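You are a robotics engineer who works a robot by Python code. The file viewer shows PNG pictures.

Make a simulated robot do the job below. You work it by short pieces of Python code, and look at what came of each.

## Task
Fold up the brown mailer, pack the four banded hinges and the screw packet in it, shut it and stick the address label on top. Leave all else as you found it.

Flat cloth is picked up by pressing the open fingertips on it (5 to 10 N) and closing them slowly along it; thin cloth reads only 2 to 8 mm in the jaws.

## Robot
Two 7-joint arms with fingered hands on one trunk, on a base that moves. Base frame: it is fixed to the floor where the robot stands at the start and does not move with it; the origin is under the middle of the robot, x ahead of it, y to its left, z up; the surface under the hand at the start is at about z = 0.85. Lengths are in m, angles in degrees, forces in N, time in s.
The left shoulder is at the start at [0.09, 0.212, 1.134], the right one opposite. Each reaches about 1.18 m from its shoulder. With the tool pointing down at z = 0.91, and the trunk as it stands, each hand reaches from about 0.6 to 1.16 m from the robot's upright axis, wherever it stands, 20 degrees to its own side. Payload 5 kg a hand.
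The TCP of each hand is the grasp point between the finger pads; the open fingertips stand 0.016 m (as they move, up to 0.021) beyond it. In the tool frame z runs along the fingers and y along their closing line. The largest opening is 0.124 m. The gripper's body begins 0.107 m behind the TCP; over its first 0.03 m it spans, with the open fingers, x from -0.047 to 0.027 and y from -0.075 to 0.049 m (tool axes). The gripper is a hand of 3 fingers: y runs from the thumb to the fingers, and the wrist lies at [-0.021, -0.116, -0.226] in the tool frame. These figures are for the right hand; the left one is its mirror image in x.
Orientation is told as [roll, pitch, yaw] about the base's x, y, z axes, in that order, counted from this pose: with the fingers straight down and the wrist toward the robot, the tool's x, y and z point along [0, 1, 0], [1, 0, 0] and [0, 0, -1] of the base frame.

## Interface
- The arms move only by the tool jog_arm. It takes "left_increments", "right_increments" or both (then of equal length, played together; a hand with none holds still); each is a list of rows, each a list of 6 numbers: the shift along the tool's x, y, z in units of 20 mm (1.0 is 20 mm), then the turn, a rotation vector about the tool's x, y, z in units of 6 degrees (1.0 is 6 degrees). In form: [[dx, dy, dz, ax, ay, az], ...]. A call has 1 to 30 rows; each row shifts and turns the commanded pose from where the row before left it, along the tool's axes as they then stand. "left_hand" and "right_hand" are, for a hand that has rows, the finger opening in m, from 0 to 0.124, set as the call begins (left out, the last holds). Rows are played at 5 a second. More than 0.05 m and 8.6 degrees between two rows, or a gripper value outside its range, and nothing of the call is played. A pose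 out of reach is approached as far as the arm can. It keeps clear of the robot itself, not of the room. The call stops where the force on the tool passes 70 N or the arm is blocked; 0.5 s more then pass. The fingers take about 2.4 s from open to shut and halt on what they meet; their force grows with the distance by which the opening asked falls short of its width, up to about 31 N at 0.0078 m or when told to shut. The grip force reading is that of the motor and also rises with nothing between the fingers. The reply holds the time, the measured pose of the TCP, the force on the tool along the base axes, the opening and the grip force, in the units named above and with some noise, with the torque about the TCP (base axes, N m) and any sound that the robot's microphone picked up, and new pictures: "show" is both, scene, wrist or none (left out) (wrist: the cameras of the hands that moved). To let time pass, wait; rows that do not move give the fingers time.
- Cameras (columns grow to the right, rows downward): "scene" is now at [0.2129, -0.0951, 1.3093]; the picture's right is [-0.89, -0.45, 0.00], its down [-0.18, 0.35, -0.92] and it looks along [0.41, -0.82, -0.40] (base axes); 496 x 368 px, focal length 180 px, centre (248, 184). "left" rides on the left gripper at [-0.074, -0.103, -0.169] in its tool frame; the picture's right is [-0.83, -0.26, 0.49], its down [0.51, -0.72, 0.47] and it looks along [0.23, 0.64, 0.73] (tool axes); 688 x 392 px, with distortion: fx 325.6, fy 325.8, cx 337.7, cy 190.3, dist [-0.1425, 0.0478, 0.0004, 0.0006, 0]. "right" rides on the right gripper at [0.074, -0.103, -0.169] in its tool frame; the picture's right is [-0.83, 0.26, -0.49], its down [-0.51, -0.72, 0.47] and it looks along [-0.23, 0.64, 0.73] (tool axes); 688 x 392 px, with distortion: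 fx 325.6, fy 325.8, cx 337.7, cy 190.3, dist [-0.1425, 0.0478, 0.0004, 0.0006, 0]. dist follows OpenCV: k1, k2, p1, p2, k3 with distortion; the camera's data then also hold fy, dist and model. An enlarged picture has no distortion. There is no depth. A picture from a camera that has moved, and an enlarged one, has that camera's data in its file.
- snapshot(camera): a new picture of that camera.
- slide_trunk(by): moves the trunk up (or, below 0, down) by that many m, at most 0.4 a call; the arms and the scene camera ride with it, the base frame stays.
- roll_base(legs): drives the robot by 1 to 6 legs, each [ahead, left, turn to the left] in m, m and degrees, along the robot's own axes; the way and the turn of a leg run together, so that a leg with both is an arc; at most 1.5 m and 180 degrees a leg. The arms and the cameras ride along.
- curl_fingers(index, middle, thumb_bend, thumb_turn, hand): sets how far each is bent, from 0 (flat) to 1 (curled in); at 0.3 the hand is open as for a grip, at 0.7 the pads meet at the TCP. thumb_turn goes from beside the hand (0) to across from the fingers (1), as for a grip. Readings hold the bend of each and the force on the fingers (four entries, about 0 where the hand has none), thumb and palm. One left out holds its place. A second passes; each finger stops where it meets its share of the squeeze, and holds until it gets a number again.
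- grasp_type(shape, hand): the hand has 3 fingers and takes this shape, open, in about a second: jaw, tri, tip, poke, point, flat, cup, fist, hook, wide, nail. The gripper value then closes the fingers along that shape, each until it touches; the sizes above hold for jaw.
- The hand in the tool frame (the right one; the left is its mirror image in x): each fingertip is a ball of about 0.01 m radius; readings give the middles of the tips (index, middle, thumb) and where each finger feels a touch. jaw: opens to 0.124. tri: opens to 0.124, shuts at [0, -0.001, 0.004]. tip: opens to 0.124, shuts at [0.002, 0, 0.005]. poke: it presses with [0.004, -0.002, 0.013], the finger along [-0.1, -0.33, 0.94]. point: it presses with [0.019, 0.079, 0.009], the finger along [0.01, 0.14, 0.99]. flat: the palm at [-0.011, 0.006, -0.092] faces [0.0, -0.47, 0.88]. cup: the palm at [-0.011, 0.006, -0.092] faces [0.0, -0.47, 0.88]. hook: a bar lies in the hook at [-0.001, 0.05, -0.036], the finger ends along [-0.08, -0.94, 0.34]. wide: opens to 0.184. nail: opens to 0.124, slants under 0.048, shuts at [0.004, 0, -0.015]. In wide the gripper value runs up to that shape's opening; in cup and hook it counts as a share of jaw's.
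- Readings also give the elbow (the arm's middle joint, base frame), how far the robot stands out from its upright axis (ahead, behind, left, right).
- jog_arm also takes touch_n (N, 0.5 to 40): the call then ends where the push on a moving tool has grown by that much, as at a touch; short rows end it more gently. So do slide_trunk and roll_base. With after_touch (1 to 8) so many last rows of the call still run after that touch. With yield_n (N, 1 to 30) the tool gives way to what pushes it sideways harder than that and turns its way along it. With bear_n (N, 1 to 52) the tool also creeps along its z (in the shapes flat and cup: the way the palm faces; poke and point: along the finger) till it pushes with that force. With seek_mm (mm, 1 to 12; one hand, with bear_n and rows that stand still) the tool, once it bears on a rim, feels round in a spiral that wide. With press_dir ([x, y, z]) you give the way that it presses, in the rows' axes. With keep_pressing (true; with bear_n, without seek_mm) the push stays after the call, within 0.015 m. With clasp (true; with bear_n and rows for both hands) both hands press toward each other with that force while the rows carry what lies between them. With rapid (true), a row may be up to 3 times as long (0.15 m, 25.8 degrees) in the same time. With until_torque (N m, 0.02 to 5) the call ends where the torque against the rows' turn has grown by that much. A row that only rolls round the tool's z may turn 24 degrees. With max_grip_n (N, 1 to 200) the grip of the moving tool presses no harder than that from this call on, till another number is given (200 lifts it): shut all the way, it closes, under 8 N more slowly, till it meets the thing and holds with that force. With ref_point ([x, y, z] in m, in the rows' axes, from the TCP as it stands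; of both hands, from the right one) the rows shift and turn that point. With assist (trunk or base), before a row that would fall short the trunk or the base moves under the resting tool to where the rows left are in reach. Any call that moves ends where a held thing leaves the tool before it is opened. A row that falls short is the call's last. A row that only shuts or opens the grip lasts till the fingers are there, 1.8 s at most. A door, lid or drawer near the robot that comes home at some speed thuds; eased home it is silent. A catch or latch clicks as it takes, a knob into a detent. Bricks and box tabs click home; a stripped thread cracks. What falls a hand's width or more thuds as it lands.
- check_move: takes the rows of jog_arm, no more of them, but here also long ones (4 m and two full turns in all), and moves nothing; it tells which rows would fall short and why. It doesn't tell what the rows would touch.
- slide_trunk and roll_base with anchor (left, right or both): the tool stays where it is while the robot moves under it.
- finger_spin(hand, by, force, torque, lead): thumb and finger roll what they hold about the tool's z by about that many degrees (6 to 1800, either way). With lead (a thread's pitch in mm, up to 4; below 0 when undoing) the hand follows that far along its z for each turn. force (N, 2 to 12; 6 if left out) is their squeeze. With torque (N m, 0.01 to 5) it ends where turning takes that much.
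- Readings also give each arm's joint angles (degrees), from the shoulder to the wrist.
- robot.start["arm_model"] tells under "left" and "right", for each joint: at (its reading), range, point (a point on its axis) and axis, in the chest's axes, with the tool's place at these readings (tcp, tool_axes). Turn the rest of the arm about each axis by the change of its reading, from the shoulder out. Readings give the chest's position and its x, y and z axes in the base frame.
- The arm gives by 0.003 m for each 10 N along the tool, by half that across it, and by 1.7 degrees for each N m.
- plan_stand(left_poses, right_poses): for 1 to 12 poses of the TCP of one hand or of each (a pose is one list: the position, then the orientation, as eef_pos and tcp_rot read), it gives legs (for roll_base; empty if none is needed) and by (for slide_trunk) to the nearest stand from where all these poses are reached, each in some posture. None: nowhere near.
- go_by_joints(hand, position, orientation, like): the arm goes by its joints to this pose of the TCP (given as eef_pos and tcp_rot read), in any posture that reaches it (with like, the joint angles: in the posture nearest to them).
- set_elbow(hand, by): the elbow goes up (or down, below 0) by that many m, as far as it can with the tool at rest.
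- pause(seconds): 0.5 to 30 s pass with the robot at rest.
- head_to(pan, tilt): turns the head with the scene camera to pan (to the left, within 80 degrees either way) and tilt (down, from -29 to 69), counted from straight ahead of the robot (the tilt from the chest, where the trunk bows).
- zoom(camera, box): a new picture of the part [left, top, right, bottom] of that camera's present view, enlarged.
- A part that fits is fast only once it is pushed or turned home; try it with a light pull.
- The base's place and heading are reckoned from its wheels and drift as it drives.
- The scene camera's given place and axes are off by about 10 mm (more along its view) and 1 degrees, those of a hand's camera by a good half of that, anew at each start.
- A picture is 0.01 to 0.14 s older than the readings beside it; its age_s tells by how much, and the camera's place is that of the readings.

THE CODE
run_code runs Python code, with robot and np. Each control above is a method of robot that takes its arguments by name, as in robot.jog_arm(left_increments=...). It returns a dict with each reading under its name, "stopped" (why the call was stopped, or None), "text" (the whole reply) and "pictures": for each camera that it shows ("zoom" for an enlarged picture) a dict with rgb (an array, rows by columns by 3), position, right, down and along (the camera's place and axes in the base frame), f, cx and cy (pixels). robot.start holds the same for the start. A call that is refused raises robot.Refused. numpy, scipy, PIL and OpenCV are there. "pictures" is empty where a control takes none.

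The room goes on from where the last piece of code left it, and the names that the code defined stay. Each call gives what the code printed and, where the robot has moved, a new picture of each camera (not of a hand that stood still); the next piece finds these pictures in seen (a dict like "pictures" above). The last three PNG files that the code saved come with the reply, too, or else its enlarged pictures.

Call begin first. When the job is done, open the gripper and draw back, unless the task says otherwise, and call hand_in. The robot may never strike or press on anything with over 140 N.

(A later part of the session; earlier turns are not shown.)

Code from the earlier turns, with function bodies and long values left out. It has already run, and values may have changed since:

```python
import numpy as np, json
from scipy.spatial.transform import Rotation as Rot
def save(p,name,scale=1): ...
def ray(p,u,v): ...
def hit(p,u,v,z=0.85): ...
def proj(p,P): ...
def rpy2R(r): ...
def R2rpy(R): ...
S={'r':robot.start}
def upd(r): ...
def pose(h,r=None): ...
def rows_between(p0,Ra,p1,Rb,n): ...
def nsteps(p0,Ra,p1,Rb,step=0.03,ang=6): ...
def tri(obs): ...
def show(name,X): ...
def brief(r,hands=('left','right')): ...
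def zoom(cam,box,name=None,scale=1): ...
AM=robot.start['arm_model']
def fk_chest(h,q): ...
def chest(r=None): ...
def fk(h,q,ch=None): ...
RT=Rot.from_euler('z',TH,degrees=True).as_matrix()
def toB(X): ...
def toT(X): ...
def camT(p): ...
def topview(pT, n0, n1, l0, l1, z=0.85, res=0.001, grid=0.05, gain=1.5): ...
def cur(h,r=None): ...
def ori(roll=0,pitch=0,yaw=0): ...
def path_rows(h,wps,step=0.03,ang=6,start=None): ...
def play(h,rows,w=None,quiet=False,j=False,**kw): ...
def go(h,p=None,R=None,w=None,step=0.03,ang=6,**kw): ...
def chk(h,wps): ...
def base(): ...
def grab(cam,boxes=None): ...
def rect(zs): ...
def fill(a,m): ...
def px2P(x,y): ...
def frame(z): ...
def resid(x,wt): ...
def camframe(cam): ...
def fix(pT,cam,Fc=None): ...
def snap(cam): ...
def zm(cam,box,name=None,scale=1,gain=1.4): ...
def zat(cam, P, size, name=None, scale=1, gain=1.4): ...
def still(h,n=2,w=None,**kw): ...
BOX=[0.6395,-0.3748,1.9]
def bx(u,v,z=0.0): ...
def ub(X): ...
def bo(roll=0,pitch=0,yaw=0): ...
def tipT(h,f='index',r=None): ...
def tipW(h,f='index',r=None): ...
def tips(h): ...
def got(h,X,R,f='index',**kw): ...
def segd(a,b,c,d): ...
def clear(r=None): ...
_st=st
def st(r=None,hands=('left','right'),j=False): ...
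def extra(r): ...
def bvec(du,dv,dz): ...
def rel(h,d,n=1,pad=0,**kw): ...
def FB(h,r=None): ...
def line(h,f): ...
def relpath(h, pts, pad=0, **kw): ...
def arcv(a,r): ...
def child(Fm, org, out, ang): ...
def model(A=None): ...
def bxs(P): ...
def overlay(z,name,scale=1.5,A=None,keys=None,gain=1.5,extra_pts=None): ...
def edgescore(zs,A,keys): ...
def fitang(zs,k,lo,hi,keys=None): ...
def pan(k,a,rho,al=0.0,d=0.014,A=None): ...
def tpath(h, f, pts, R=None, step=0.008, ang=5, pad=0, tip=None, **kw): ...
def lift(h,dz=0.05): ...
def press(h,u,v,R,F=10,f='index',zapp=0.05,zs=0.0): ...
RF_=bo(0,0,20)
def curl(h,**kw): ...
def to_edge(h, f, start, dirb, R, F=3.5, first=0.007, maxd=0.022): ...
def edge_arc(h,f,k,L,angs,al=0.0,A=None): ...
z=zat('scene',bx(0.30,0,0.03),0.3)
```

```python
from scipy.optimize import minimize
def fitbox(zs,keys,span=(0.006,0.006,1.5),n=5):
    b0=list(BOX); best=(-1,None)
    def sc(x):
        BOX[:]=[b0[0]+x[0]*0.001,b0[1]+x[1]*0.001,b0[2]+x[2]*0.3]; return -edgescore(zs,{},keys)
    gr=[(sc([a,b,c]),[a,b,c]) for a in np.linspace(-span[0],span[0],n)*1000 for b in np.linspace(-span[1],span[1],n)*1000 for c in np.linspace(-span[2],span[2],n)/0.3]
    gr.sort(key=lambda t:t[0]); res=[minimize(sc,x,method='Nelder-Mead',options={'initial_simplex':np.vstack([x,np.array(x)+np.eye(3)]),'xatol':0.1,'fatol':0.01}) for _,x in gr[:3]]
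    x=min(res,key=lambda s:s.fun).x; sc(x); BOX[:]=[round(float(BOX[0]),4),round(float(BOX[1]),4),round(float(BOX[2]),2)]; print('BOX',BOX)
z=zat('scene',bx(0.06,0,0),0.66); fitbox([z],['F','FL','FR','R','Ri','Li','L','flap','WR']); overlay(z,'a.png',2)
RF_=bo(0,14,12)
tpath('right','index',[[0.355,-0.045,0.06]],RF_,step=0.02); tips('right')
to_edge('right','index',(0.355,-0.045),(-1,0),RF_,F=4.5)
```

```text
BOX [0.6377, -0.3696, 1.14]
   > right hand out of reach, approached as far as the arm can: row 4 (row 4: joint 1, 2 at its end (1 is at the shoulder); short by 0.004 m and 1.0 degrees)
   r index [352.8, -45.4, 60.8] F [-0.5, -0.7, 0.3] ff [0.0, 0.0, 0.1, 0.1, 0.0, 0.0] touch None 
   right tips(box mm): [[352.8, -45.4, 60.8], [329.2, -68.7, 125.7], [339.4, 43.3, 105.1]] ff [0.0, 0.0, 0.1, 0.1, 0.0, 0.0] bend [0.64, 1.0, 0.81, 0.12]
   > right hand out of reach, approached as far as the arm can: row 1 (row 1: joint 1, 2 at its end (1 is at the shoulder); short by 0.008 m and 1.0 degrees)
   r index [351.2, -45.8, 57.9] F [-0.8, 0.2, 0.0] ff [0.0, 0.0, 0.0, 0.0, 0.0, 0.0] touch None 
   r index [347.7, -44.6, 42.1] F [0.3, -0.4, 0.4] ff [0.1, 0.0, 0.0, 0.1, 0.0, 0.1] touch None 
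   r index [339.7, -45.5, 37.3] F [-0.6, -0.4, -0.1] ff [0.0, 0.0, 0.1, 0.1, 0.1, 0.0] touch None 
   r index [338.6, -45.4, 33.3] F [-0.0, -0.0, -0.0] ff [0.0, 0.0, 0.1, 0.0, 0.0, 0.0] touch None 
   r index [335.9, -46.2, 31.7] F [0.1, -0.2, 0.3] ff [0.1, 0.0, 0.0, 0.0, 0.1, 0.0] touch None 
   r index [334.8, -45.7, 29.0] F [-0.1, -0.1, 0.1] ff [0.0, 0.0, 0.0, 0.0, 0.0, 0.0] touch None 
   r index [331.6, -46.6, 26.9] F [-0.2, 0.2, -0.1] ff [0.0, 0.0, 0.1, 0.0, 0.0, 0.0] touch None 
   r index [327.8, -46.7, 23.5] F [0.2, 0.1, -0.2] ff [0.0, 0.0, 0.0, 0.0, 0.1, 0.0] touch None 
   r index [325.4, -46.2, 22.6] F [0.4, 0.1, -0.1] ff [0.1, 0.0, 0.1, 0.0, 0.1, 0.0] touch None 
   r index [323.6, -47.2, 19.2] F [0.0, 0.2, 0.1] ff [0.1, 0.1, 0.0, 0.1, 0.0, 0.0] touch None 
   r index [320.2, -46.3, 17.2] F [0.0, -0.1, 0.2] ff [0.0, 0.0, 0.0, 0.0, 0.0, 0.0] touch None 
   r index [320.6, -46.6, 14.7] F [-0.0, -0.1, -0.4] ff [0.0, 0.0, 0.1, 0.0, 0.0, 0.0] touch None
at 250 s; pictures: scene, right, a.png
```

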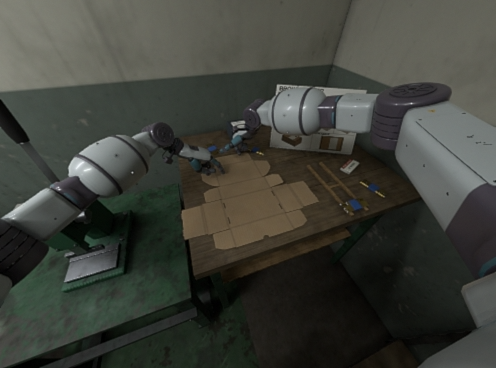

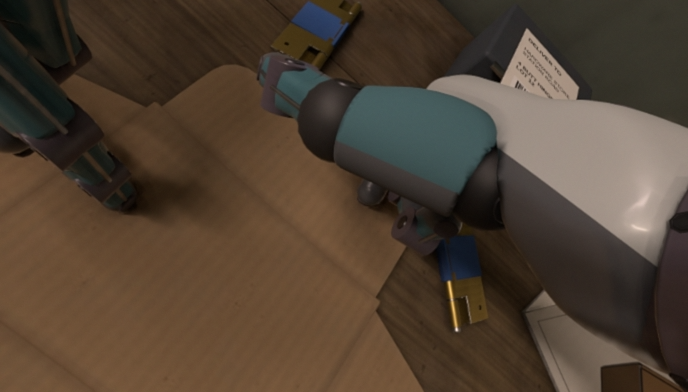

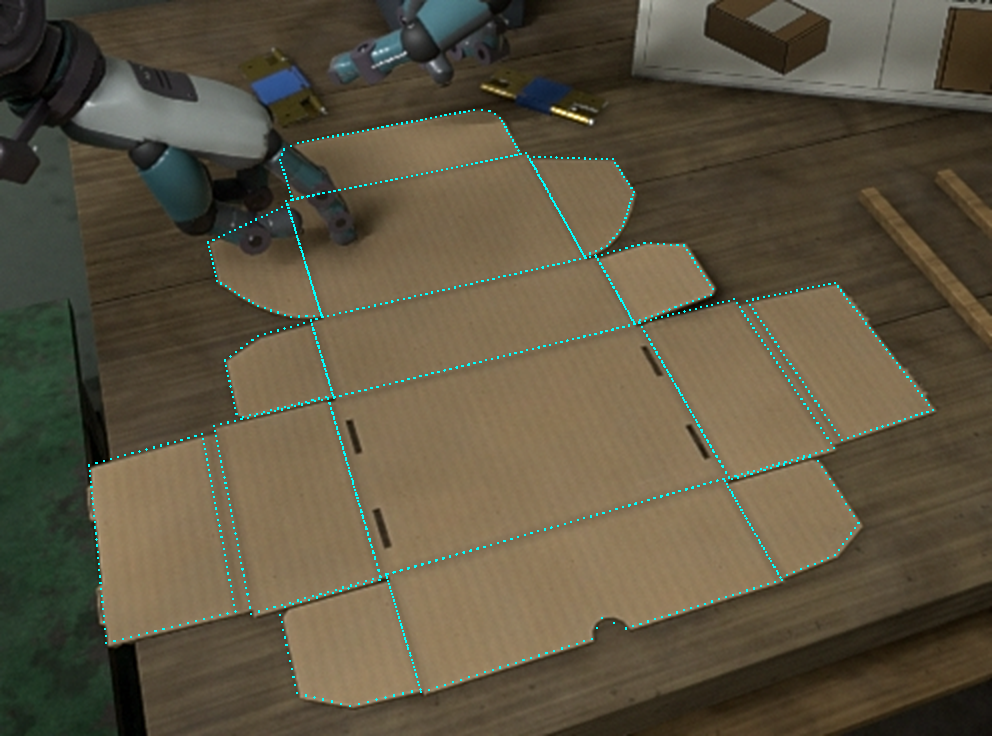

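```python
lift('right',0.10); lift('left',0.10)
r=go('right',[0.78,-0.60,1.20],ori(0,0,30),j=True)
r=go('left',[0.76,-0.22,1.20],ori(0,0,-30),j=True)
def ik(h,p,R,q0,ch=None,qn=None,it=150):
    # p,R in T frame
    pB=toB(p); RB=RT@R; q=np.array(q0,float); lim=np.array(AM[h]['range'])
    for i in range(it):
        pp,RR_,pts,ax=fk(h,q,ch); e=np.concatenate([pB-pp,0.3*Rot.from_matrix(RB@RR_.T).as_rotvec()])
        J=np.vstack([np.cross(ax,pp-pts).T,0.3*ax.T]); Jp=J.T@np.linalg.inv(J@J.T+1e-4*np.eye(6)); dq=Jp@e
        if qn is not None and i<it-30: dq+=(np.eye(7)-Jp@J)@np.radians(np.array(qn)-q)*0.2
        q=np.clip(q+np.degrees(dq)*min(1,0.2/(np.abs(dq).max()+1e-9)),lim[:,0],lim[:,1])
        if qn is None and np.linalg.norm(e)<2e-4: break
    return q,np.linalg.norm(e)
print(S['r']['right_joint angles'],S['r']['left_joint angles'])
p,R=cur('right')
for qn in ([100,30,-80,100,80,-70,20],[70,50,-50,100,80,-70,20],[50,70,0,100,80,-70,20]):
    q,e=ik('right',p,R,qn,qn=qn); print(q.round(0),round(e,4),toT(fk('right',q)[2][3]).round(2))
```

```text
t=257.2
  r p=[0.7778, -0.5997, 1.2006] rpy=[-0.1, 0.0, 29.9] F=[-0.2, -0.1, -0.7] w=0.0843 gf=0.0 el=[0.28, -0.84, 1.34] j=[-39.0, 111.0, 78.0, 95.0, 102.0, -64.0, -4.0] ff=[0.1, 0.1, 0.0, 0.1, 0.0, 0.0]
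  clear {'lever': 0.146, 'press': 0.163, 'shelf': 0.137}
t=259.5
  l p=[0.7598, -0.2177, 1.2006] rpy=[-0.1, -0.4, -29.6] F=[0.1, -0.2, -0.2] w=0.1193 gf=0.0 el=[0.52, 0.24, 1.25] j=[113.0, 31.0, -66.0, 104.0, 69.0, -84.0, 40.0] ff=[0.0, 0.0, 0.0, 0.0, 0.0, 0.0]
  clear {'lever': 0.219, 'press': 0.256, 'shelf': 0.136}
[-38.7, 111.4, 77.5, 95.1, 102.5, -63.6, -3.8] [113.3, 31.2, -65.9, 104.5, 68.9, -84.4, 40.1]
[112.  67. -64.  95.  92. -76.  -2.] 0.0 [ 0.31 -0.83  1.26]
[ 95.  61. -39.  95.  83. -86.  -3.] 0.0 [ 0.34 -0.81  1.19]
[ 86.  53. -22.  95.  75. -96.  -5.] 0.0 [ 0.37 -0.78  1.14]
at 259 s; pictures: scene, right, left
```

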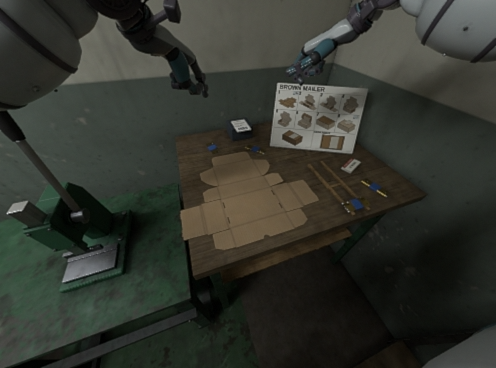

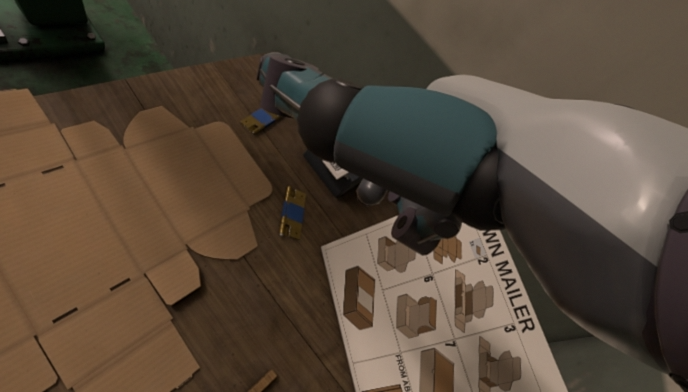

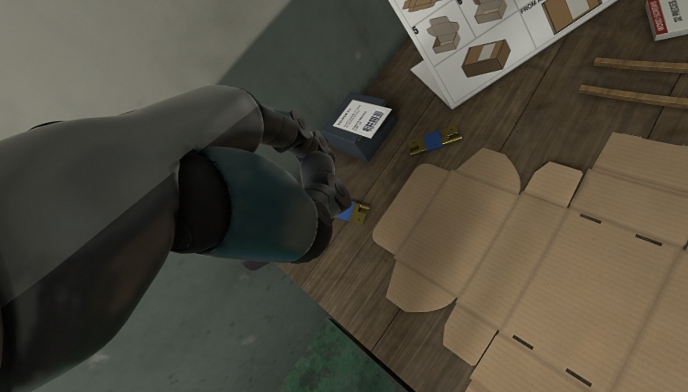

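```python
r=go('left',[0.74,-0.24,1.36],ori(0,0,-30),j=True)
r=go('right',[0.76,-0.62,1.28],ori(0,0,20),j=True)
r=upd(robot.roll_base(legs=[[0,0,20]])); extra(r); st(j=True); print(base())
q=np.array(S['r']['right_joint angles']); qs=q.copy(); qs[1]=98
pB,RB,pts,_=fk('right',qs); pS,RS=toT(pB),RT.T@RB; print(pS,R2rpy(RS),toT(pts[3]))
q2=np.array([q[0]+180,82,q[2]-180,*q[3:]]); q2,e=ik('right',pS,RS,q2,qn=[110,80,-70,*q[3:]]); print(q2.round(0),e)
for s in np.linspace(0,1,6):
    pp,_,pts,_=fk('right',qs+(q2-qs)*s); print(toT(pp).round(2),toT(pts[3]).round(2))
```

```text
t=261.2
  l p=[0.7397, -0.2407, 1.3587] rpy=[0.4, 0.3, -30.3] F=[-0.4, -0.1, 0.5] w=0.1193 gf=0.0 el=[0.53, 0.19, 1.35] j=[125.0, 24.0, -62.0, 95.0, 78.0, -94.0, 38.0] ff=[0.1, 0.1, 0.0, 0.0, 0.0, 0.1]
  clear {'lever': 0.251, 'press': 0.341, 'shelf': 0.137}
t=262.4
  r p=[0.7583, -0.6194, 1.2775] rpy=[-0.2, 0.0, 20.0] F=[-0.2, 0.8, 0.2] w=0.0843 gf=0.0 el=[0.27, -0.84, 1.36] j=[-32.0, 111.0, 79.0, 95.0, 99.0, -71.0, 7.0] ff=[0.0, 0.0, 0.1, 0.1, 0.1, 0.0]
  clear {'lever': 0.251, 'press': 0.34, 'shelf': 0.131}
t=264.4
  l p=[0.7157, 0.0036, 1.3578] rpy=[0.2, 0.4, -10.6] F=[0.2, 1.1, -0.2] w=0.1193 gf=0.1 el=[0.37, 0.34, 1.35] j=[125.0, 24.0, -61.0, 95.0, 78.0, -94.0, 38.0] ff=[0.1, 0.0, 0.0, 0.0, 0.0, 0.0]
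  r p=[0.8613, -0.3478, 1.2773] rpy=[-0.2, -0.1, 39.6] F=[0.5, 0.5, -0.1] w=0.0843 gf=0.0 el=[0.47, -0.72, 1.36] j=[-32.0, 111.0, 79.0, 95.0, 99.0, -71.0, 7.0] ff=[0.0, 0.1, 0.1, 0.1, 0.1, 0.1]
  clear {'lever': 0.338, 'press': 0.429, 'shelf': 0.258}
(np.float64(0.0278), np.float64(-0.1933), 19.6)
[ 0.85081141 -0.47950464  1.24583147] [ 6.34483087 -1.79813242 28.70617297] [ 0.40230249 -0.77853235  1.30681167]
[117.  81. -66.  95.  94. -76.   8.] 1.2936541975308388e-16
[ 0.85 -0.48  1.25] [ 0.4  -0.78  1.31]
[ 0.84 -0.54  1.25] [ 0.37 -0.8   1.31]
[ 0.83 -0.57  1.24] [ 0.35 -0.81  1.28]
[ 0.83 -0.56  1.22] [ 0.36 -0.8   1.26]
[ 0.84 -0.52  1.22] [ 0.39 -0.79  1.25]
[ 0.85 -0.48  1.25] [ 0.42 -0.77  1.27]
at 264 s; pictures: scene, right, left
```

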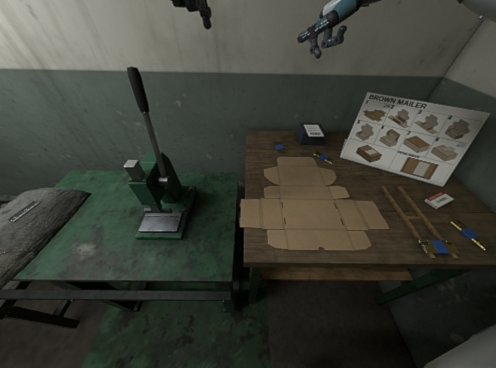

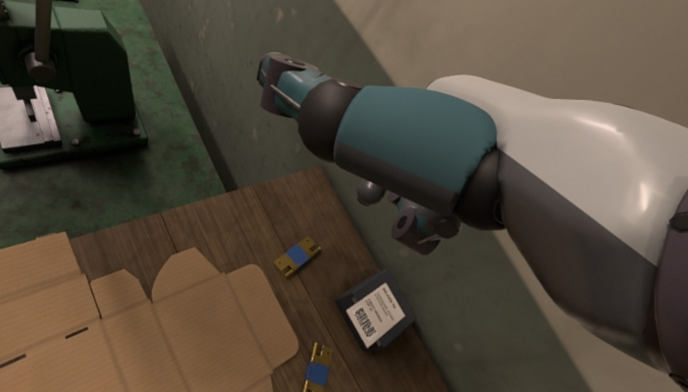

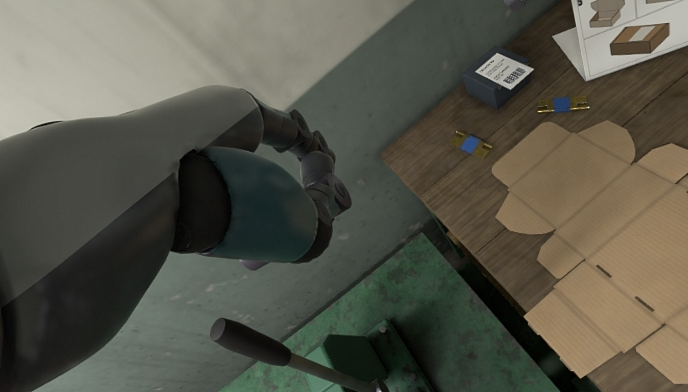

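```python
def gbj(h,p,R,like=None):
    kw={} if like is None else {'like':[float(x) for x in like]}
    r=upd(robot.go_by_joints(hand=h,position=[float(x) for x in toB(p)],orientation=[float(x) for x in R2rpy(RT@R)],**kw)); extra(r); st(r,[h],True); return r
r=go('right',pS+[0,0,0.03],RS,j=True)
pT=np.array([0.87,-0.40,1.28]); Rt=ori(0,0,30)
q2,e=ik('right',pT,Rt,q2,qn=[110,60,-60,95,90,-76,8]); print(q2.round(0),e)
r=gbj('right',pT,Rt,q2)
```

```text
t=265.9
  r p=[0.8505, -0.4785, 1.2766] rpy=[6.4, -1.6, 28.7] F=[-0.4, -0.3, -0.5] w=0.0843 gf=0.0 el=[0.41, -0.77, 1.32] j=[-27.0, 100.0, 77.0, 94.0, 100.0, -74.0, 7.0] ff=[0.0, 0.0, 0.0, 0.0, 0.0, 0.0]
  clear {'lever': 0.337, 'press': 0.429, 'shelf': 0.234}
[115.  70. -59.  95.  84. -85.  13.] 4.454667217890641e-16
t=274.9
  r p=[0.8709, -0.4007, 1.2812] rpy=[-0.1, 0.0, 30.2] F=[0.1, -0.3, -0.6] w=0.0842 gf=0.0 el=[0.49, -0.72, 1.27] j=[-64.0, 110.0, 122.0, 95.0, 84.0, -86.0, 13.0] ff=[0.1, 0.0, 0.1, 0.0, 0.0, 0.0]
  clear {'lever': 0.336, 'press': 0.427, 'shelf': 0.263}
at 275 s; pictures: scene, right
```

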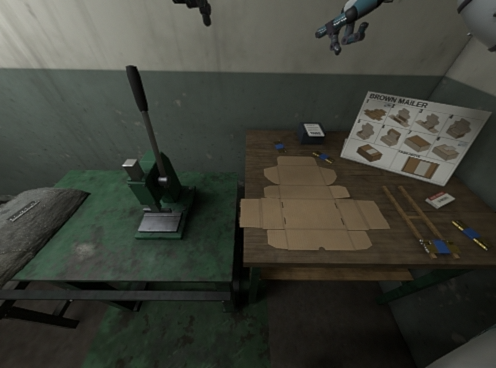

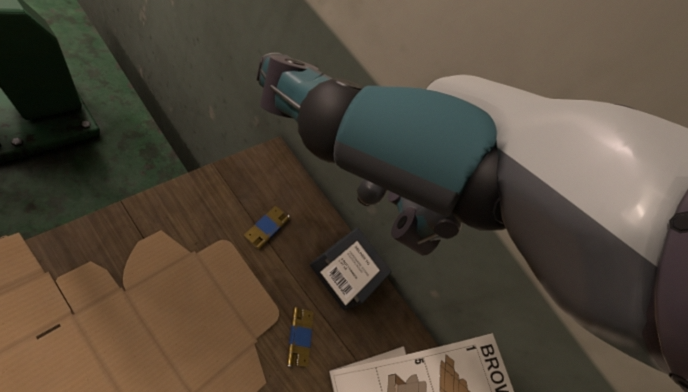

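```python
pT=np.array([0.85,-0.56,1.24]); Rt=ori(0,0,25)
r=go('right',pT,Rt,j=True)
q2,e=ik('right',pT,Rt,[70,60,-10,95,80,-90,8],qn=[60,55,0,95,80,-95,8]); print(q2.round(0),e,toT(fk('right',q2)[2][3]).round(2))
try: r=gbj('right',pT,Rt,q2)
except robot.Refused as ex: print('refused',ex)
```

```text
t=276.6
  r p=[0.8484, -0.5601, 1.2404] rpy=[0.3, -0.3, 24.7] F=[-0.1, 0.1, -0.8] w=0.0842 gf=0.1 el=[0.38, -0.8, 1.28] j=[-57.0, 94.0, 107.0, 95.0, 90.0, -77.0, 4.0] ff=[0.0, 0.1, 0.0, 0.1, 0.0, 0.0]
  clear {'lever': 0.337, 'press': 0.429, 'shelf': 0.223}
[ 70.  68.  -1.  94.  72. -98.   0.] 2.544097621206899e-16 [ 0.45 -0.74  1.16]
t=285.9
  r p=[0.8499, -0.5596, 1.2398] rpy=[-0.1, 0.0, 24.8] F=[0.1, -0.3, 1.0] w=0.0842 gf=0.1 el=[0.41, -0.78, 1.24] j=[-67.0, 96.0, 126.0, 93.0, 88.0, -84.0, 4.0] ff=[0.0, 0.0, 0.1, 0.1, 0.0, 0.0]
  clear {'lever': 0.336, 'press': 0.427, 'shelf': 0.237}
at 286 s; pictures: scene, right
```

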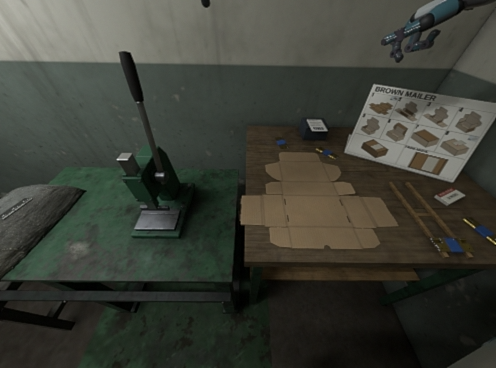

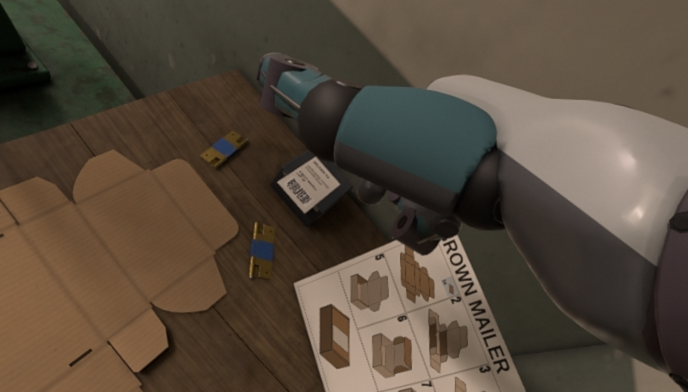

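```python
r=upd(robot.set_elbow(hand='right',by=0.10)); st(r,['right'],True)
r=go('right',[0.82,-0.64,1.22],ori(0,0,20),j=True,step=0.015)
r=upd(robot.set_elbow(hand='right',by=-0.25)); extra(r); st(r,['right'],True)
```

```text
t=290.5
  r p=[0.8501, -0.5598, 1.2397] rpy=[-0.1, 0.0, 24.8] F=[0.6, -0.2, -0.5] w=0.0842 gf=0.1 el=[0.36, -0.79, 1.34] j=[26.0, 103.0, 19.0, 93.0, 102.0, -69.0, 2.0] ff=[0.0, 0.0, 0.0, 0.0, 0.0, 0.0]
  clear {'lever': 0.336, 'press': 0.427, 'shelf': 0.222}
t=292.2
  r p=[0.8198, -0.6411, 1.2203] rpy=[0.1, -0.0, 20.2] F=[0.5, 0.4, -0.5] w=0.0842 gf=0.1 el=[0.37, -0.8, 1.2] j=[39.0, 83.0, 23.0, 94.0, 84.0, -88.0, 1.0] ff=[0.1, 0.1, 0.0, 0.0, 0.1, 0.0]
  clear {'lever': 0.339, 'press': 0.434, 'shelf': 0.219}
   > right hand out of reach, approached as far as the arm can: row 1
t=294.4
  r p=[0.8192, -0.6417, 1.2218] rpy=[0.2, -0.1, 20.2] F=[0.2, 0.5, 0.3] w=0.0842 gf=0.1 el=[0.48, -0.69, 1.07] j=[69.0, 57.0, 22.0, 94.0, 56.0, -115.0, -9.0] ff=[0.0, 0.0, 0.0, 0.0, 0.0, 0.0]
  clear {'lever': 0.338, 'press': 0.432, 'shelf': 0.268}
at 294 s; pictures: scene, right
```

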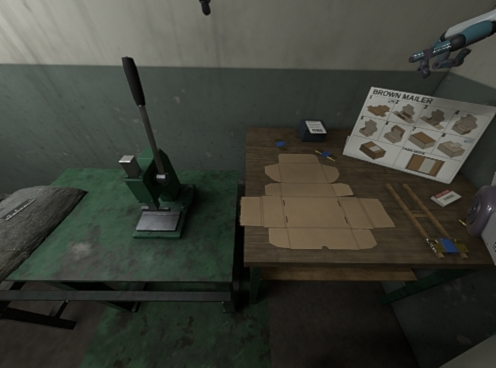

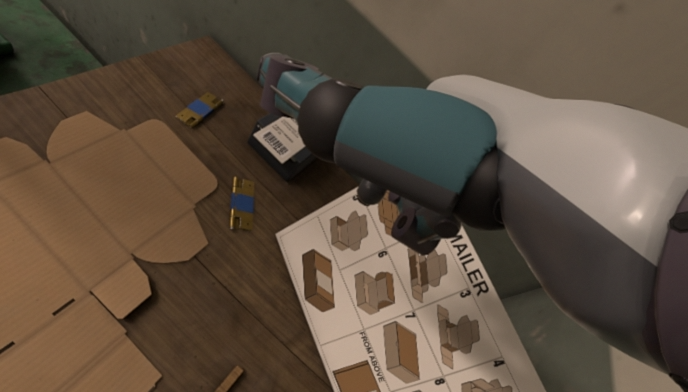

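```python
_clear=clear
def clear(r=None):
    r=r or S['r']; c=_clear(r); c['elbz']=round(min(r['left_elbow'][2],r['right_elbow'][2])-0.85,3); return c
r=go('right',[0.88,-0.36,1.22],ori(0,0,35),j=True)
r=upd(robot.roll_base(legs=[[0,0,-15]])); extra(r); st(j=True); print(base())
r=upd(robot.head_to(pan=-22,tilt=45))
z=zat('scene',bx(0.06,0,0),0.66); fitbox([z],['F','FL','FR','R','Ri','Li','L','flap','WR','WL'],span=(0.012,0.012,2),n=7); overlay(z,'a.png',2)
```

```text
t=296.8
  r p=[0.8818, -0.3588, 1.2163] rpy=[-0.3, 0.2, 34.8] F=[-0.4, 0.1, 0.4] w=0.0842 gf=0.0 el=[0.55, -0.63, 1.13] j=[87.0, 53.0, -18.0, 96.0, 66.0, -101.0, 6.0] ff=[0.0, 0.0, 0.1, 0.0, 0.0, 0.0]
  clear {'lever': 0.339, 'press': 0.437, 'shelf': 0.28, 'elbz': 0.279}
t=298.5
  l p=[0.7421, -0.1832, 1.3589] rpy=[0.2, 0.3, -25.5] F=[-0.8, -0.1, -0.7] w=0.1193 gf=0.1 el=[0.49, 0.23, 1.36] j=[130.0, 25.0, -64.0, 94.0, 80.0, -92.0, 39.0] ff=[0.0, 0.0, 0.0, 0.1, 0.0, 0.0]
  r p=[0.8088, -0.5749, 1.2171] rpy=[-0.1, 0.0, 20.3] F=[-0.5, 0.1, 0.3] w=0.0842 gf=0.0 el=[0.42, -0.75, 1.12] j=[87.0, 53.0, -18.0, 96.0, 66.0, -101.0, 5.0] ff=[0.1, 0.1, 0.0, 0.0, 0.1, 0.0]
  clear {'lever': 0.279, 'press': 0.359, 'shelf': 0.202, 'elbz': 0.274}
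(np.float64(0.0288), np.float64(-0.1901), 4.7)
BOX [0.6385, -0.3701, 1.95]
at 300 s; pictures: scene, right, left, a.png
```

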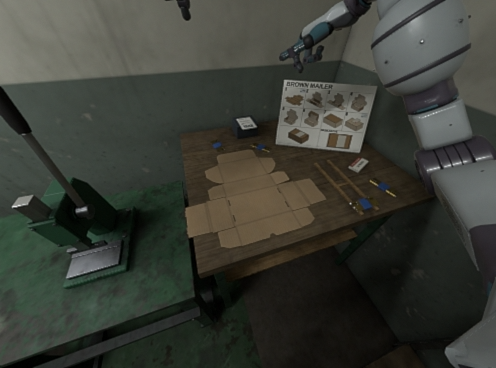

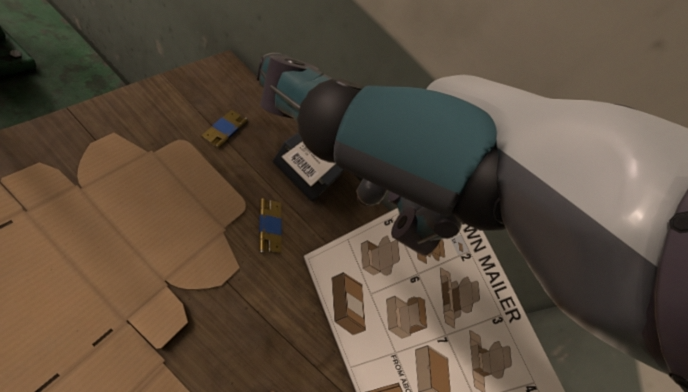

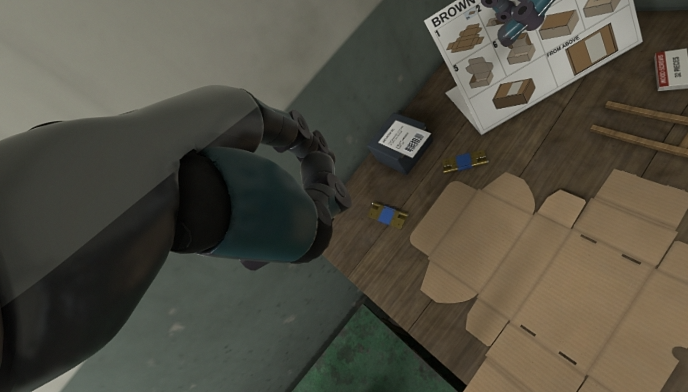

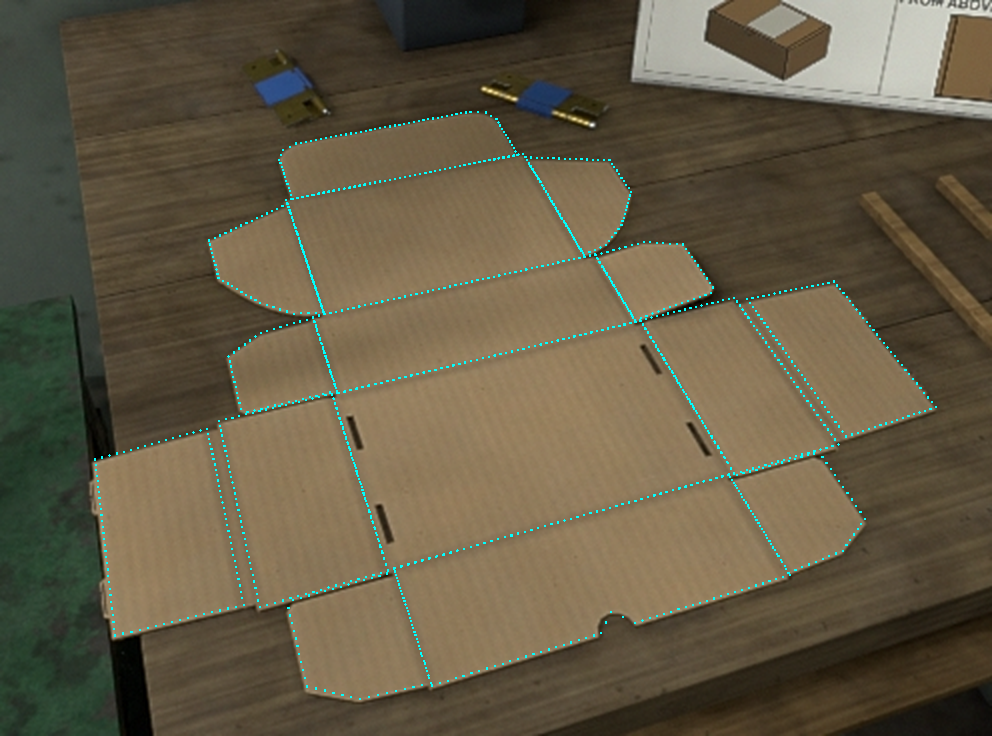

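```python
class Halt(Exception): pass
def play(h,rows,w=None,quiet=False,j=False,ok=False,**kw):
    r=None
    for i in range(0,len(rows),30):
        a={h+'_increments':[[float(x) for x in row] for row in rows[i:i+30]]}
        if w is not None and i==0: a[h+'_hand']=float(w)
        r=upd(robot.jog_arm(**a,**kw)); extra(r)
        c=clear(r)
        if 'out of reach' in r['text'] or (r['stopped'] and 'as much as was asked' not in r['stopped']) or min(c.values())<0.115:
            _st(r,[h],True); print(c)
            if not ok: raise Halt(r['stopped'] or 'reach/clearance')
        if r['stopped']: break
    if not quiet: st(r,[h],j)
    return r
RL=bo(0,8,-75)
r=tpath('left','index',[[0.19,0.08,0.25]],RL,step=0.03,ang=6); st(hands=['left'],j=True)
press('left',0.205,0.06,RL,14); st(hands=['left'],j=True)
RF_=bo(0,14,12)
r=upd(robot.set_elbow(hand='right',by=0.12)); st(r,['right'],True)
chk('right',[(bx(0.355,-0.045,0.1)-RF_@tipT('right'),RF_),(bx(0.355,-0.045,0.01)-RF_@tipT('right'),RF_)])
r=tpath('right','index',[[0.32,-0.07,0.2],[0.355,-0.045,0.06]],RF_,step=0.025,pad=1); st(j=True)
```

```text
l index [187.6, 79.4, 250.0] F [-0.2, -0.1, -0.3] ff [0.0, 0.0, 0.0, 0.0, 0.1, 0.0] touch None 
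t=301.8
  l p=[0.8195, -0.2056, 1.1099] rpy=[0.2, 8.2, -73.1] F=[-0.2, -0.1, -0.3] w=0.1193 gf=0.0 el=[0.53, 0.19, 1.22] j=[110.0, 19.0, -68.0, 78.0, 90.0, -82.0, -20.0] ff=[0.0, 0.0, 0.0, 0.0, 0.1, 0.0]
  clear {'lever': 0.174, 'press': 0.229, 'shelf': 0.2, 'elbz': 0.279}
   l index [207.9, 60.7, 19.0] F [0.2, 0.2, -1.0] ff [0.1, 0.1, 0.1, 0.0, 0.0, 0.1] touch None 
   l index [207.1, 60.6, 12.8] F [0.1, 2.9, 9.1] ff [10.3, 0.1, 0.1, 0.1, 0.0, 0.0] touch [[-0.0172, 0.0848, 0.008], None, None] 
t=307.8
  l p=[0.8392, -0.2234, 0.8699] rpy=[-0.4, 6.3, -72.9] F=[-0.7, 3.6, 10.2] w=0.0002 gf=0.0 el=[0.51, 0.17, 1.09] j=[94.0, 16.0, -73.0, 71.0, 82.0, -66.0, -30.0] ff=[10.3, 0.1, 0.1, 0.1, 0.0, 0.0]
  clear {'lever': 0.171, 'press': 0.178, 'shelf': 0.197, 'elbz': 0.244}
t=309.7
  r p=[0.8084, -0.5736, 1.218] rpy=[-0.2, 0.1, 20.3] F=[0.1, -0.1, 0.9] w=0.0842 gf=0.1 el=[0.35, -0.81, 1.25] j=[107.0, 68.0, -56.0, 96.0, 83.0, -80.0, 10.0] ff=[0.1, 0.0, 0.0, 0.0, 0.1, 0.0]
  clear {'lever': 0.17, 'press': 0.178, 'shelf': 0.172, 'elbz': 0.241}
every row is in reach
   r index [356.1, -42.7, 61.4] F [0.1, 0.4, 0.8] ff [0.1, 0.0, 0.0, 0.1, 0.0, 0.0] touch None 
t=314.3
  l p=[0.8392, -0.2246, 0.869] rpy=[-0.5, 5.7, -72.9] F=[-0.9, 2.9, 13.7] w=0.0000 gf=0.1 el=[0.5, 0.17, 1.09] j=[94.0, 17.0, -72.0, 71.0, 82.0, -66.0, -30.0] ff=[13.8, 0.0, 0.0, 0.0, 0.1, 0.1]
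  r p=[0.9626, -0.412, 0.9052] rpy=[0.1, 13.8, 13.9] F=[0.1, 0.4, 0.8] w=0.0842 gf=0.1 el=[0.51, -0.64, 1.15] j=[98.0, 39.0, -70.0, 66.0, 68.0, -70.0, 17.0] ff=[0.1, 0.0, 0.0, 0.1, 0.0, 0.0]
  clear {'lever': 0.17, 'press': 0.177, 'shelf': 0.227, 'elbz': 0.244}
at 314 s; pictures: scene, right, left
```

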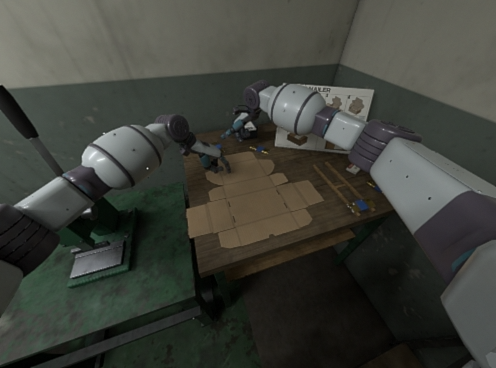

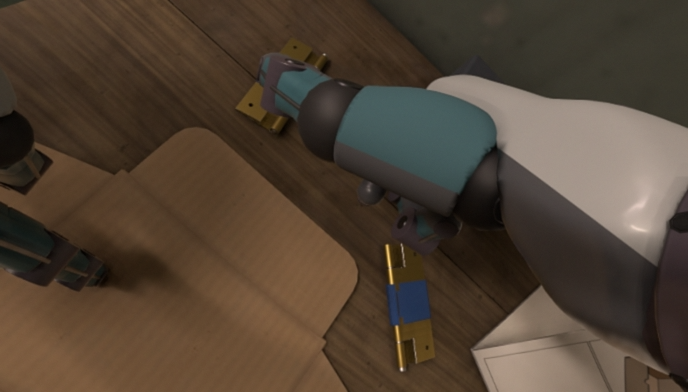

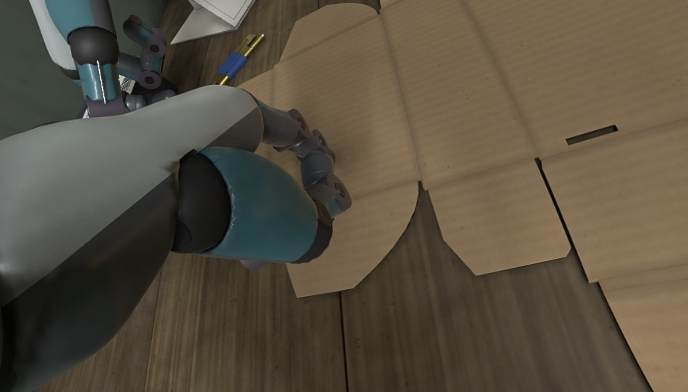

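```python
to_edge('right','index',(0.355,-0.045),(-1,0),RF_,F=4.5)
z=zat('scene',bx(0.33,-0.04,0.02),0.16,'a.png',1.6)
```

```text
r index [354.8, -47.1, 16.4] F [0.5, 0.9, 0.5] ff [0.1, 0.1, 0.0, 0.0, 0.1, 0.1] touch None 
   r index [354.6, -46.1, 10.2] F [-0.1, 0.4, -0.1] ff [0.2, 0.0, 0.1, 0.0, 0.0, 0.1] touch None STOP
   r index [347.0, -47.3, 9.2] F [-0.0, -0.3, 0.6] ff [0.8, 0.0, 0.0, 0.0, 0.1, 0.0] touch [[0.0068, 0.0388, -0.0056], None, None] 
   r index [345.7, -46.2, 10.5] F [0.2, 0.1, 1.3] ff [1.3, 0.0, 0.0, 0.0, 0.0, 0.1] touch [[0.0069, 0.039, -0.0058], None, None] 
   r index [343.3, -47.8, 9.3] F [0.3, 0.1, 1.0] ff [1.5, 0.1, 0.1, 0.0, 0.0, 0.1] touch [[0.0065, 0.0397, -0.0068], None, None] 
   r index [342.9, -47.1, 10.6] F [0.5, -0.2, 1.6] ff [1.5, 0.1, 0.0, 0.1, 0.0, 0.0] touch [[0.0072, 0.0387, -0.0051], None, None] 
   r index [341.1, -45.5, 9.9] F [0.4, 0.7, 1.5] ff [2.4, 0.0, 0.0, 0.0, 0.0, 0.0] touch [[0.0064, 0.0352, -0.0061], None, None] 
   r index [341.0, -44.8, 10.0] F [2.3, 0.2, 1.9] ff [2.7, 0.0, 0.0, 0.1, 0.0, 0.0] touch [[0.0051, 0.0324, -0.0054], None, None] 
   r index [340.6, -44.8, 11.0] F [3.9, -0.2, 1.3] ff [4.9, 0.0, 0.0, 0.0, 0.0, 0.0] touch [[0.0051, 0.033, -0.0055], None, None] 
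   r index [340.1, -46.8, 10.4] F [4.4, -1.0, 0.8] ff [5.7, 0.0, 0.1, 0.0, 0.1, 0.0] touch [[0.0057, 0.032, -0.0053], None, None] 
   r index [339.6, -47.0, 9.8] F [5.5, -1.6, 0.4] ff [7.2, 0.0, 0.0, 0.0, 0.1, 0.1] touch [[0.004, 0.0339, -0.0045], None, None]
at 328 s; pictures: scene, right, a.png
```

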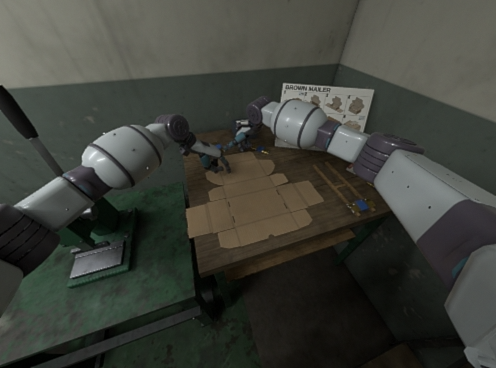

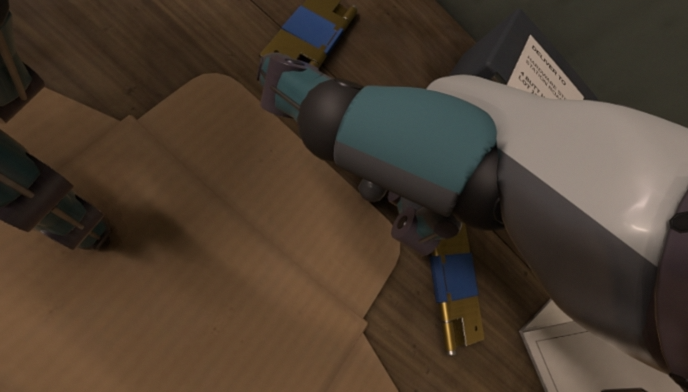

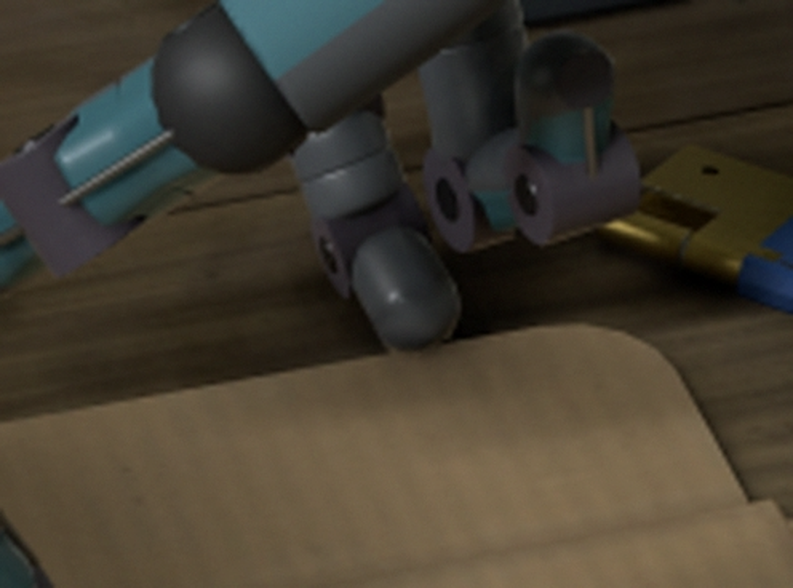

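```python
def edge_arc(h,f,k,L,angs,al=0.0,A=None,fmin=0.5):
    for a0,a1 in zip(angs[:-1],angs[1:]):
        n=max(2,int(np.ceil(np.radians(abs(a1-a0))*L/0.003)))
        r=relpath(h,[pan(k,a,L,al,d=0.0015,A=A) for a in np.linspace(a0,a1,n+1)],pad=3,quiet=True); line(h,f)
        if r[h+'_finger forces'][{'index':0,'middle':1,'thumb':4}[f]]<fmin: print('contact lost at',a1); return False
    return True
edge_arc('right','index','flap',0.068,[0,3,7,14,24,35,46])
z=zat('scene',bx(0.30,0,0.03),0.3); fitang([z],'flap',0,70); overlay(z,'a.png',1.6)
```

```text
r index [339.6, -46.4, 12.0] F [4.1, -2.0, -0.7] ff [5.5, 0.0, 0.0, 0.0, 0.0, 0.0] touch [[0.004, 0.0323, -0.0035], None, None] 
   r index [340.5, -46.9, 17.0] F [4.8, -2.3, -1.5] ff [6.0, 0.1, 0.0, 0.1, 0.1, 0.1] touch [[0.0047, 0.0324, -0.0031], None, None] 
   r index [338.5, -48.5, 26.9] F [4.6, -1.6, -2.0] ff [4.5, 0.0, 0.0, 0.0, 0.0, 0.1] touch [[0.0048, 0.0328, -0.0026], None, None] 
   r index [334.0, -47.8, 35.8] F [2.8, -0.9, -2.6] ff [4.1, 0.1, 0.0, 0.0, 0.0, 0.0] touch [[0.0047, 0.0337, -0.0024], None, None] 
   r index [324.7, -47.1, 47.0] F [2.1, -0.4, -3.3] ff [3.6, 0.0, 0.0, 0.0, 0.0, 0.0] touch [[-0.0012, 0.0317, -0.0028], None, None] 
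   r index [317.5, -45.9, 56.8] F [1.5, -0.5, -4.0] ff [3.4, 0.0, 0.0, 0.1, 0.0, 0.0] touch [[0.004, 0.0325, -0.0033], None, None] 
flap 32.5
at 336 s; pictures: scene, right, a.png
```

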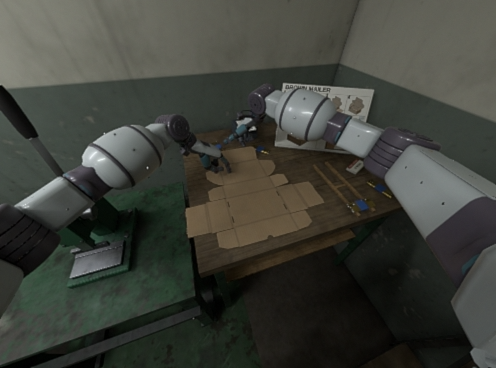

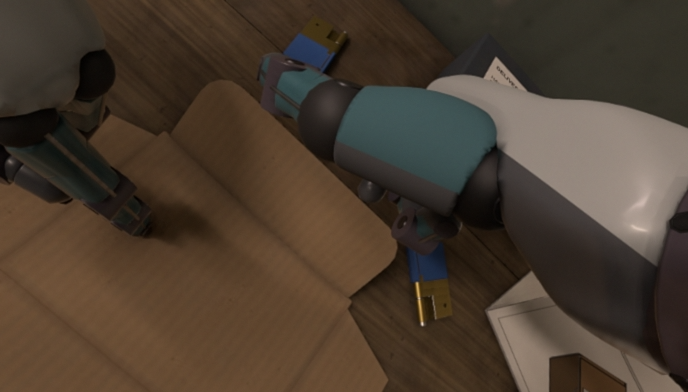

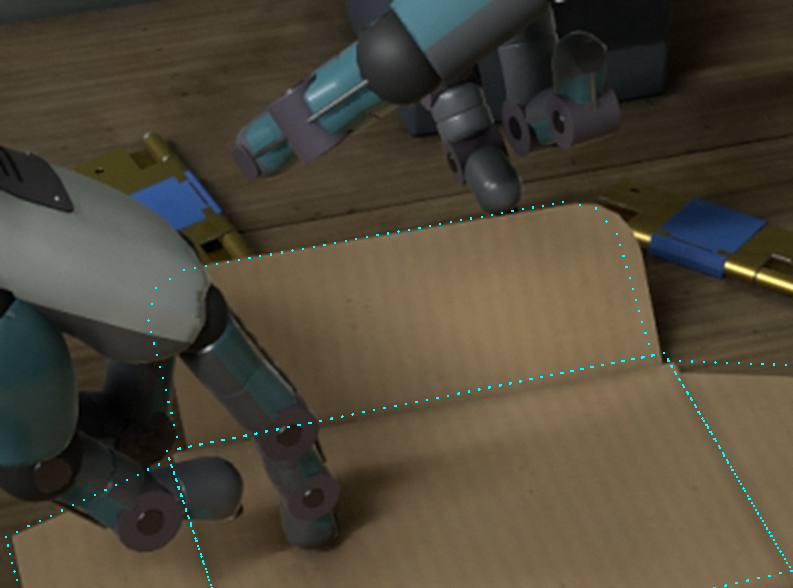

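```python
r=rel('right',bvec(0.025,0,-0.005),n=5,pad=2,quiet=True); line('right','index'); line('left','index')
z=zat('scene',bx(0.06,0,0),0.66); fitbox([z],['F','FL','FR','R','Ri','Li','L','WR'],span=(0.008,0.008,2),n=7)
z1=zat('scene',bx(0.30,0,0.03),0.3); z2=zat('right',bx(0.28,-0.02,0.02),0.3); fitang([z1,z2],'flap',0,70); overlay(z,'a.png',2); overlay(z2,'b.png',1.2)
```

```text
r index [341.3, -47.1, 55.6] F [-0.2, -0.2, 0.1] ff [0.0, 0.0, 0.0, 0.0, 0.0, 0.0] touch None 
   l index [206.2, 56.6, 11.3] F [-2.2, 0.7, 13.4] ff [13.3, 0.0, 0.1, 0.0, 0.1, 0.1] touch [[-0.0166, 0.0851, 0.0065], None, None] 
BOX [0.6361, -0.3648, 0.57]
flap 19.0
at 338 s; pictures: scene, right, a.png, b.png
```

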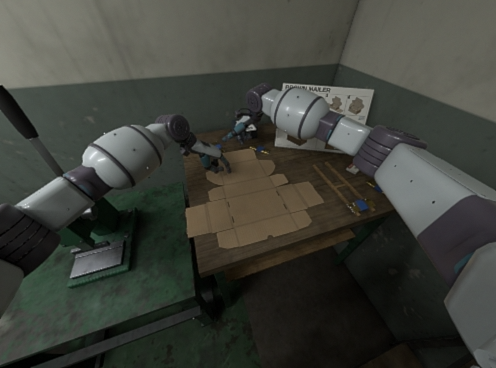

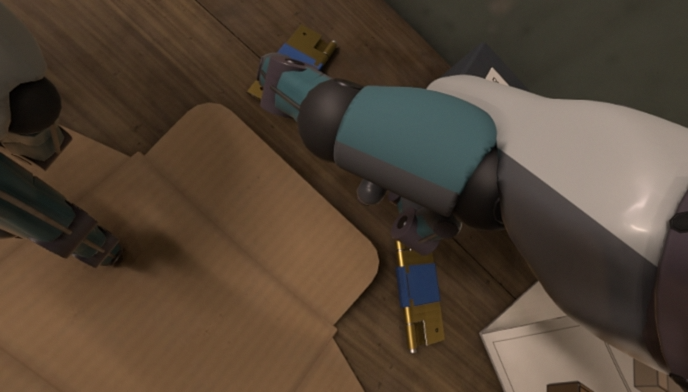

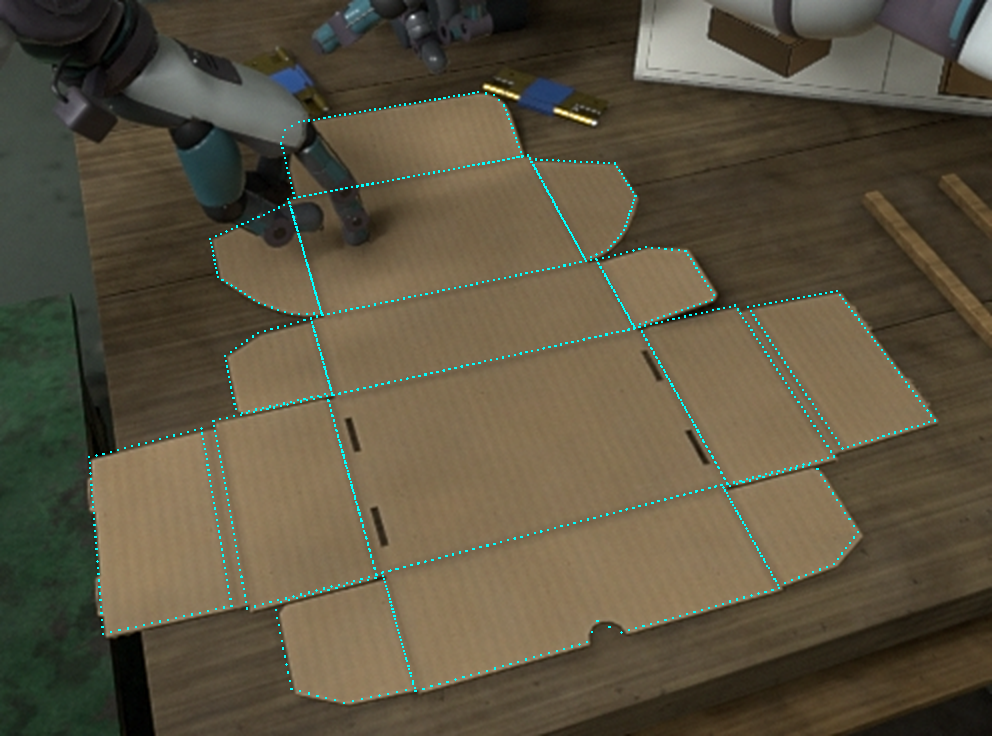

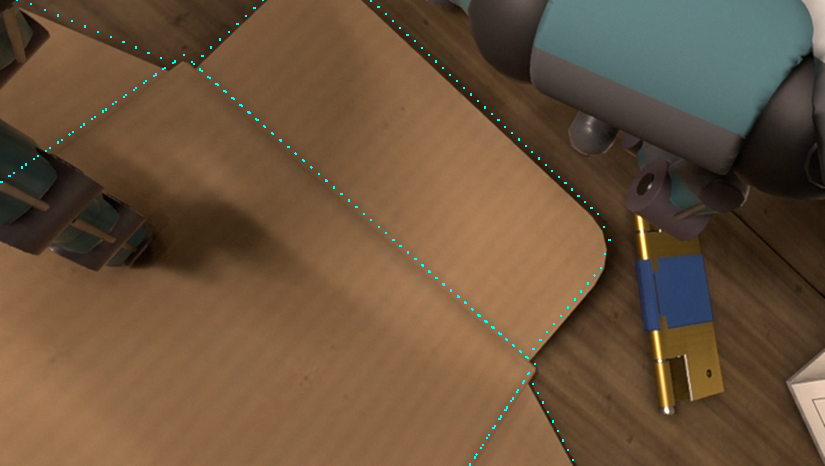

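```python
HF=0.066
r=still('left',5,bear_n=24,keep_pressing=True); line('left','index')
tpath('right','index',[[0.35,-0.06,0.11]],RF_,step=0.02)
curl('right',thumb_bend=0.0); curl('right',thumb_turn=1.0); 
r=upd(robot.pause(seconds=1)); tips('right')
RF_=bo(0,12,8)
tpath('right','index',[[0.355,-0.02,0.07],[0.355,-0.02,0.0135]],RF_,step=0.012,pad=2); tips('right')
z=zat('scene',bx(0.27,0,0.05),0.4,'a.png',1.8)
```

```text
l index [207.4, 58.9, 12.1] F [-1.7, 2.9, 20.2] ff [22.9, 0.0, 0.0, 0.1, 0.1, 0.0] touch [[-0.0165, 0.0846, 0.007], None, None] 
   r index [349.6, -60.1, 111.8] F [-0.2, 0.5, 0.1] ff [0.0, 0.0, 0.1, 0.0, 0.0, 0.1] touch None 
   right [[0.0026, 0.0331, -0.0139], [-0.014, -0.0093, -0.0706], [0.1292, -0.065, -0.0932]] [0.64, 1.0, 0.0, 0.09] [0.0, 0.0, 0.0, 0.0, 0.0, 0.0]
   right [[0.0026, 0.0331, -0.0139], [-0.014, -0.0093, -0.0706], [0.0246, -0.0993, -0.0112]] [0.64, 1.0, 0.0, 0.86] [0.0, 0.0, 0.1, 0.1, 0.0, 0.1]
   right tips(box mm): [[349.6, -60.2, 111.8], [327.0, -82.4, 177.3], [230.4, -86.7, 133.8]] ff [0.0, 0.1, 0.1, 0.0, 0.0, 0.0] bend [0.64, 1.0, 0.13, 0.93]
   r index [355.2, -19.8, 12.1] F [0.1, 0.1, -0.3] ff [0.0, 0.0, 0.0, 0.1, 0.1, 0.0] touch None 
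   right tips(box mm): [[355.2, -19.8, 12.1], [328.2, -40.7, 76.3], [228.7, -38.0, 33.9]] ff [0.0, 0.0, 0.0, 0.1, 0.1, 0.0] bend [0.64, 1.0, 0.0, 0.96]
at 349 s; pictures: scene, right, left, a.png
```

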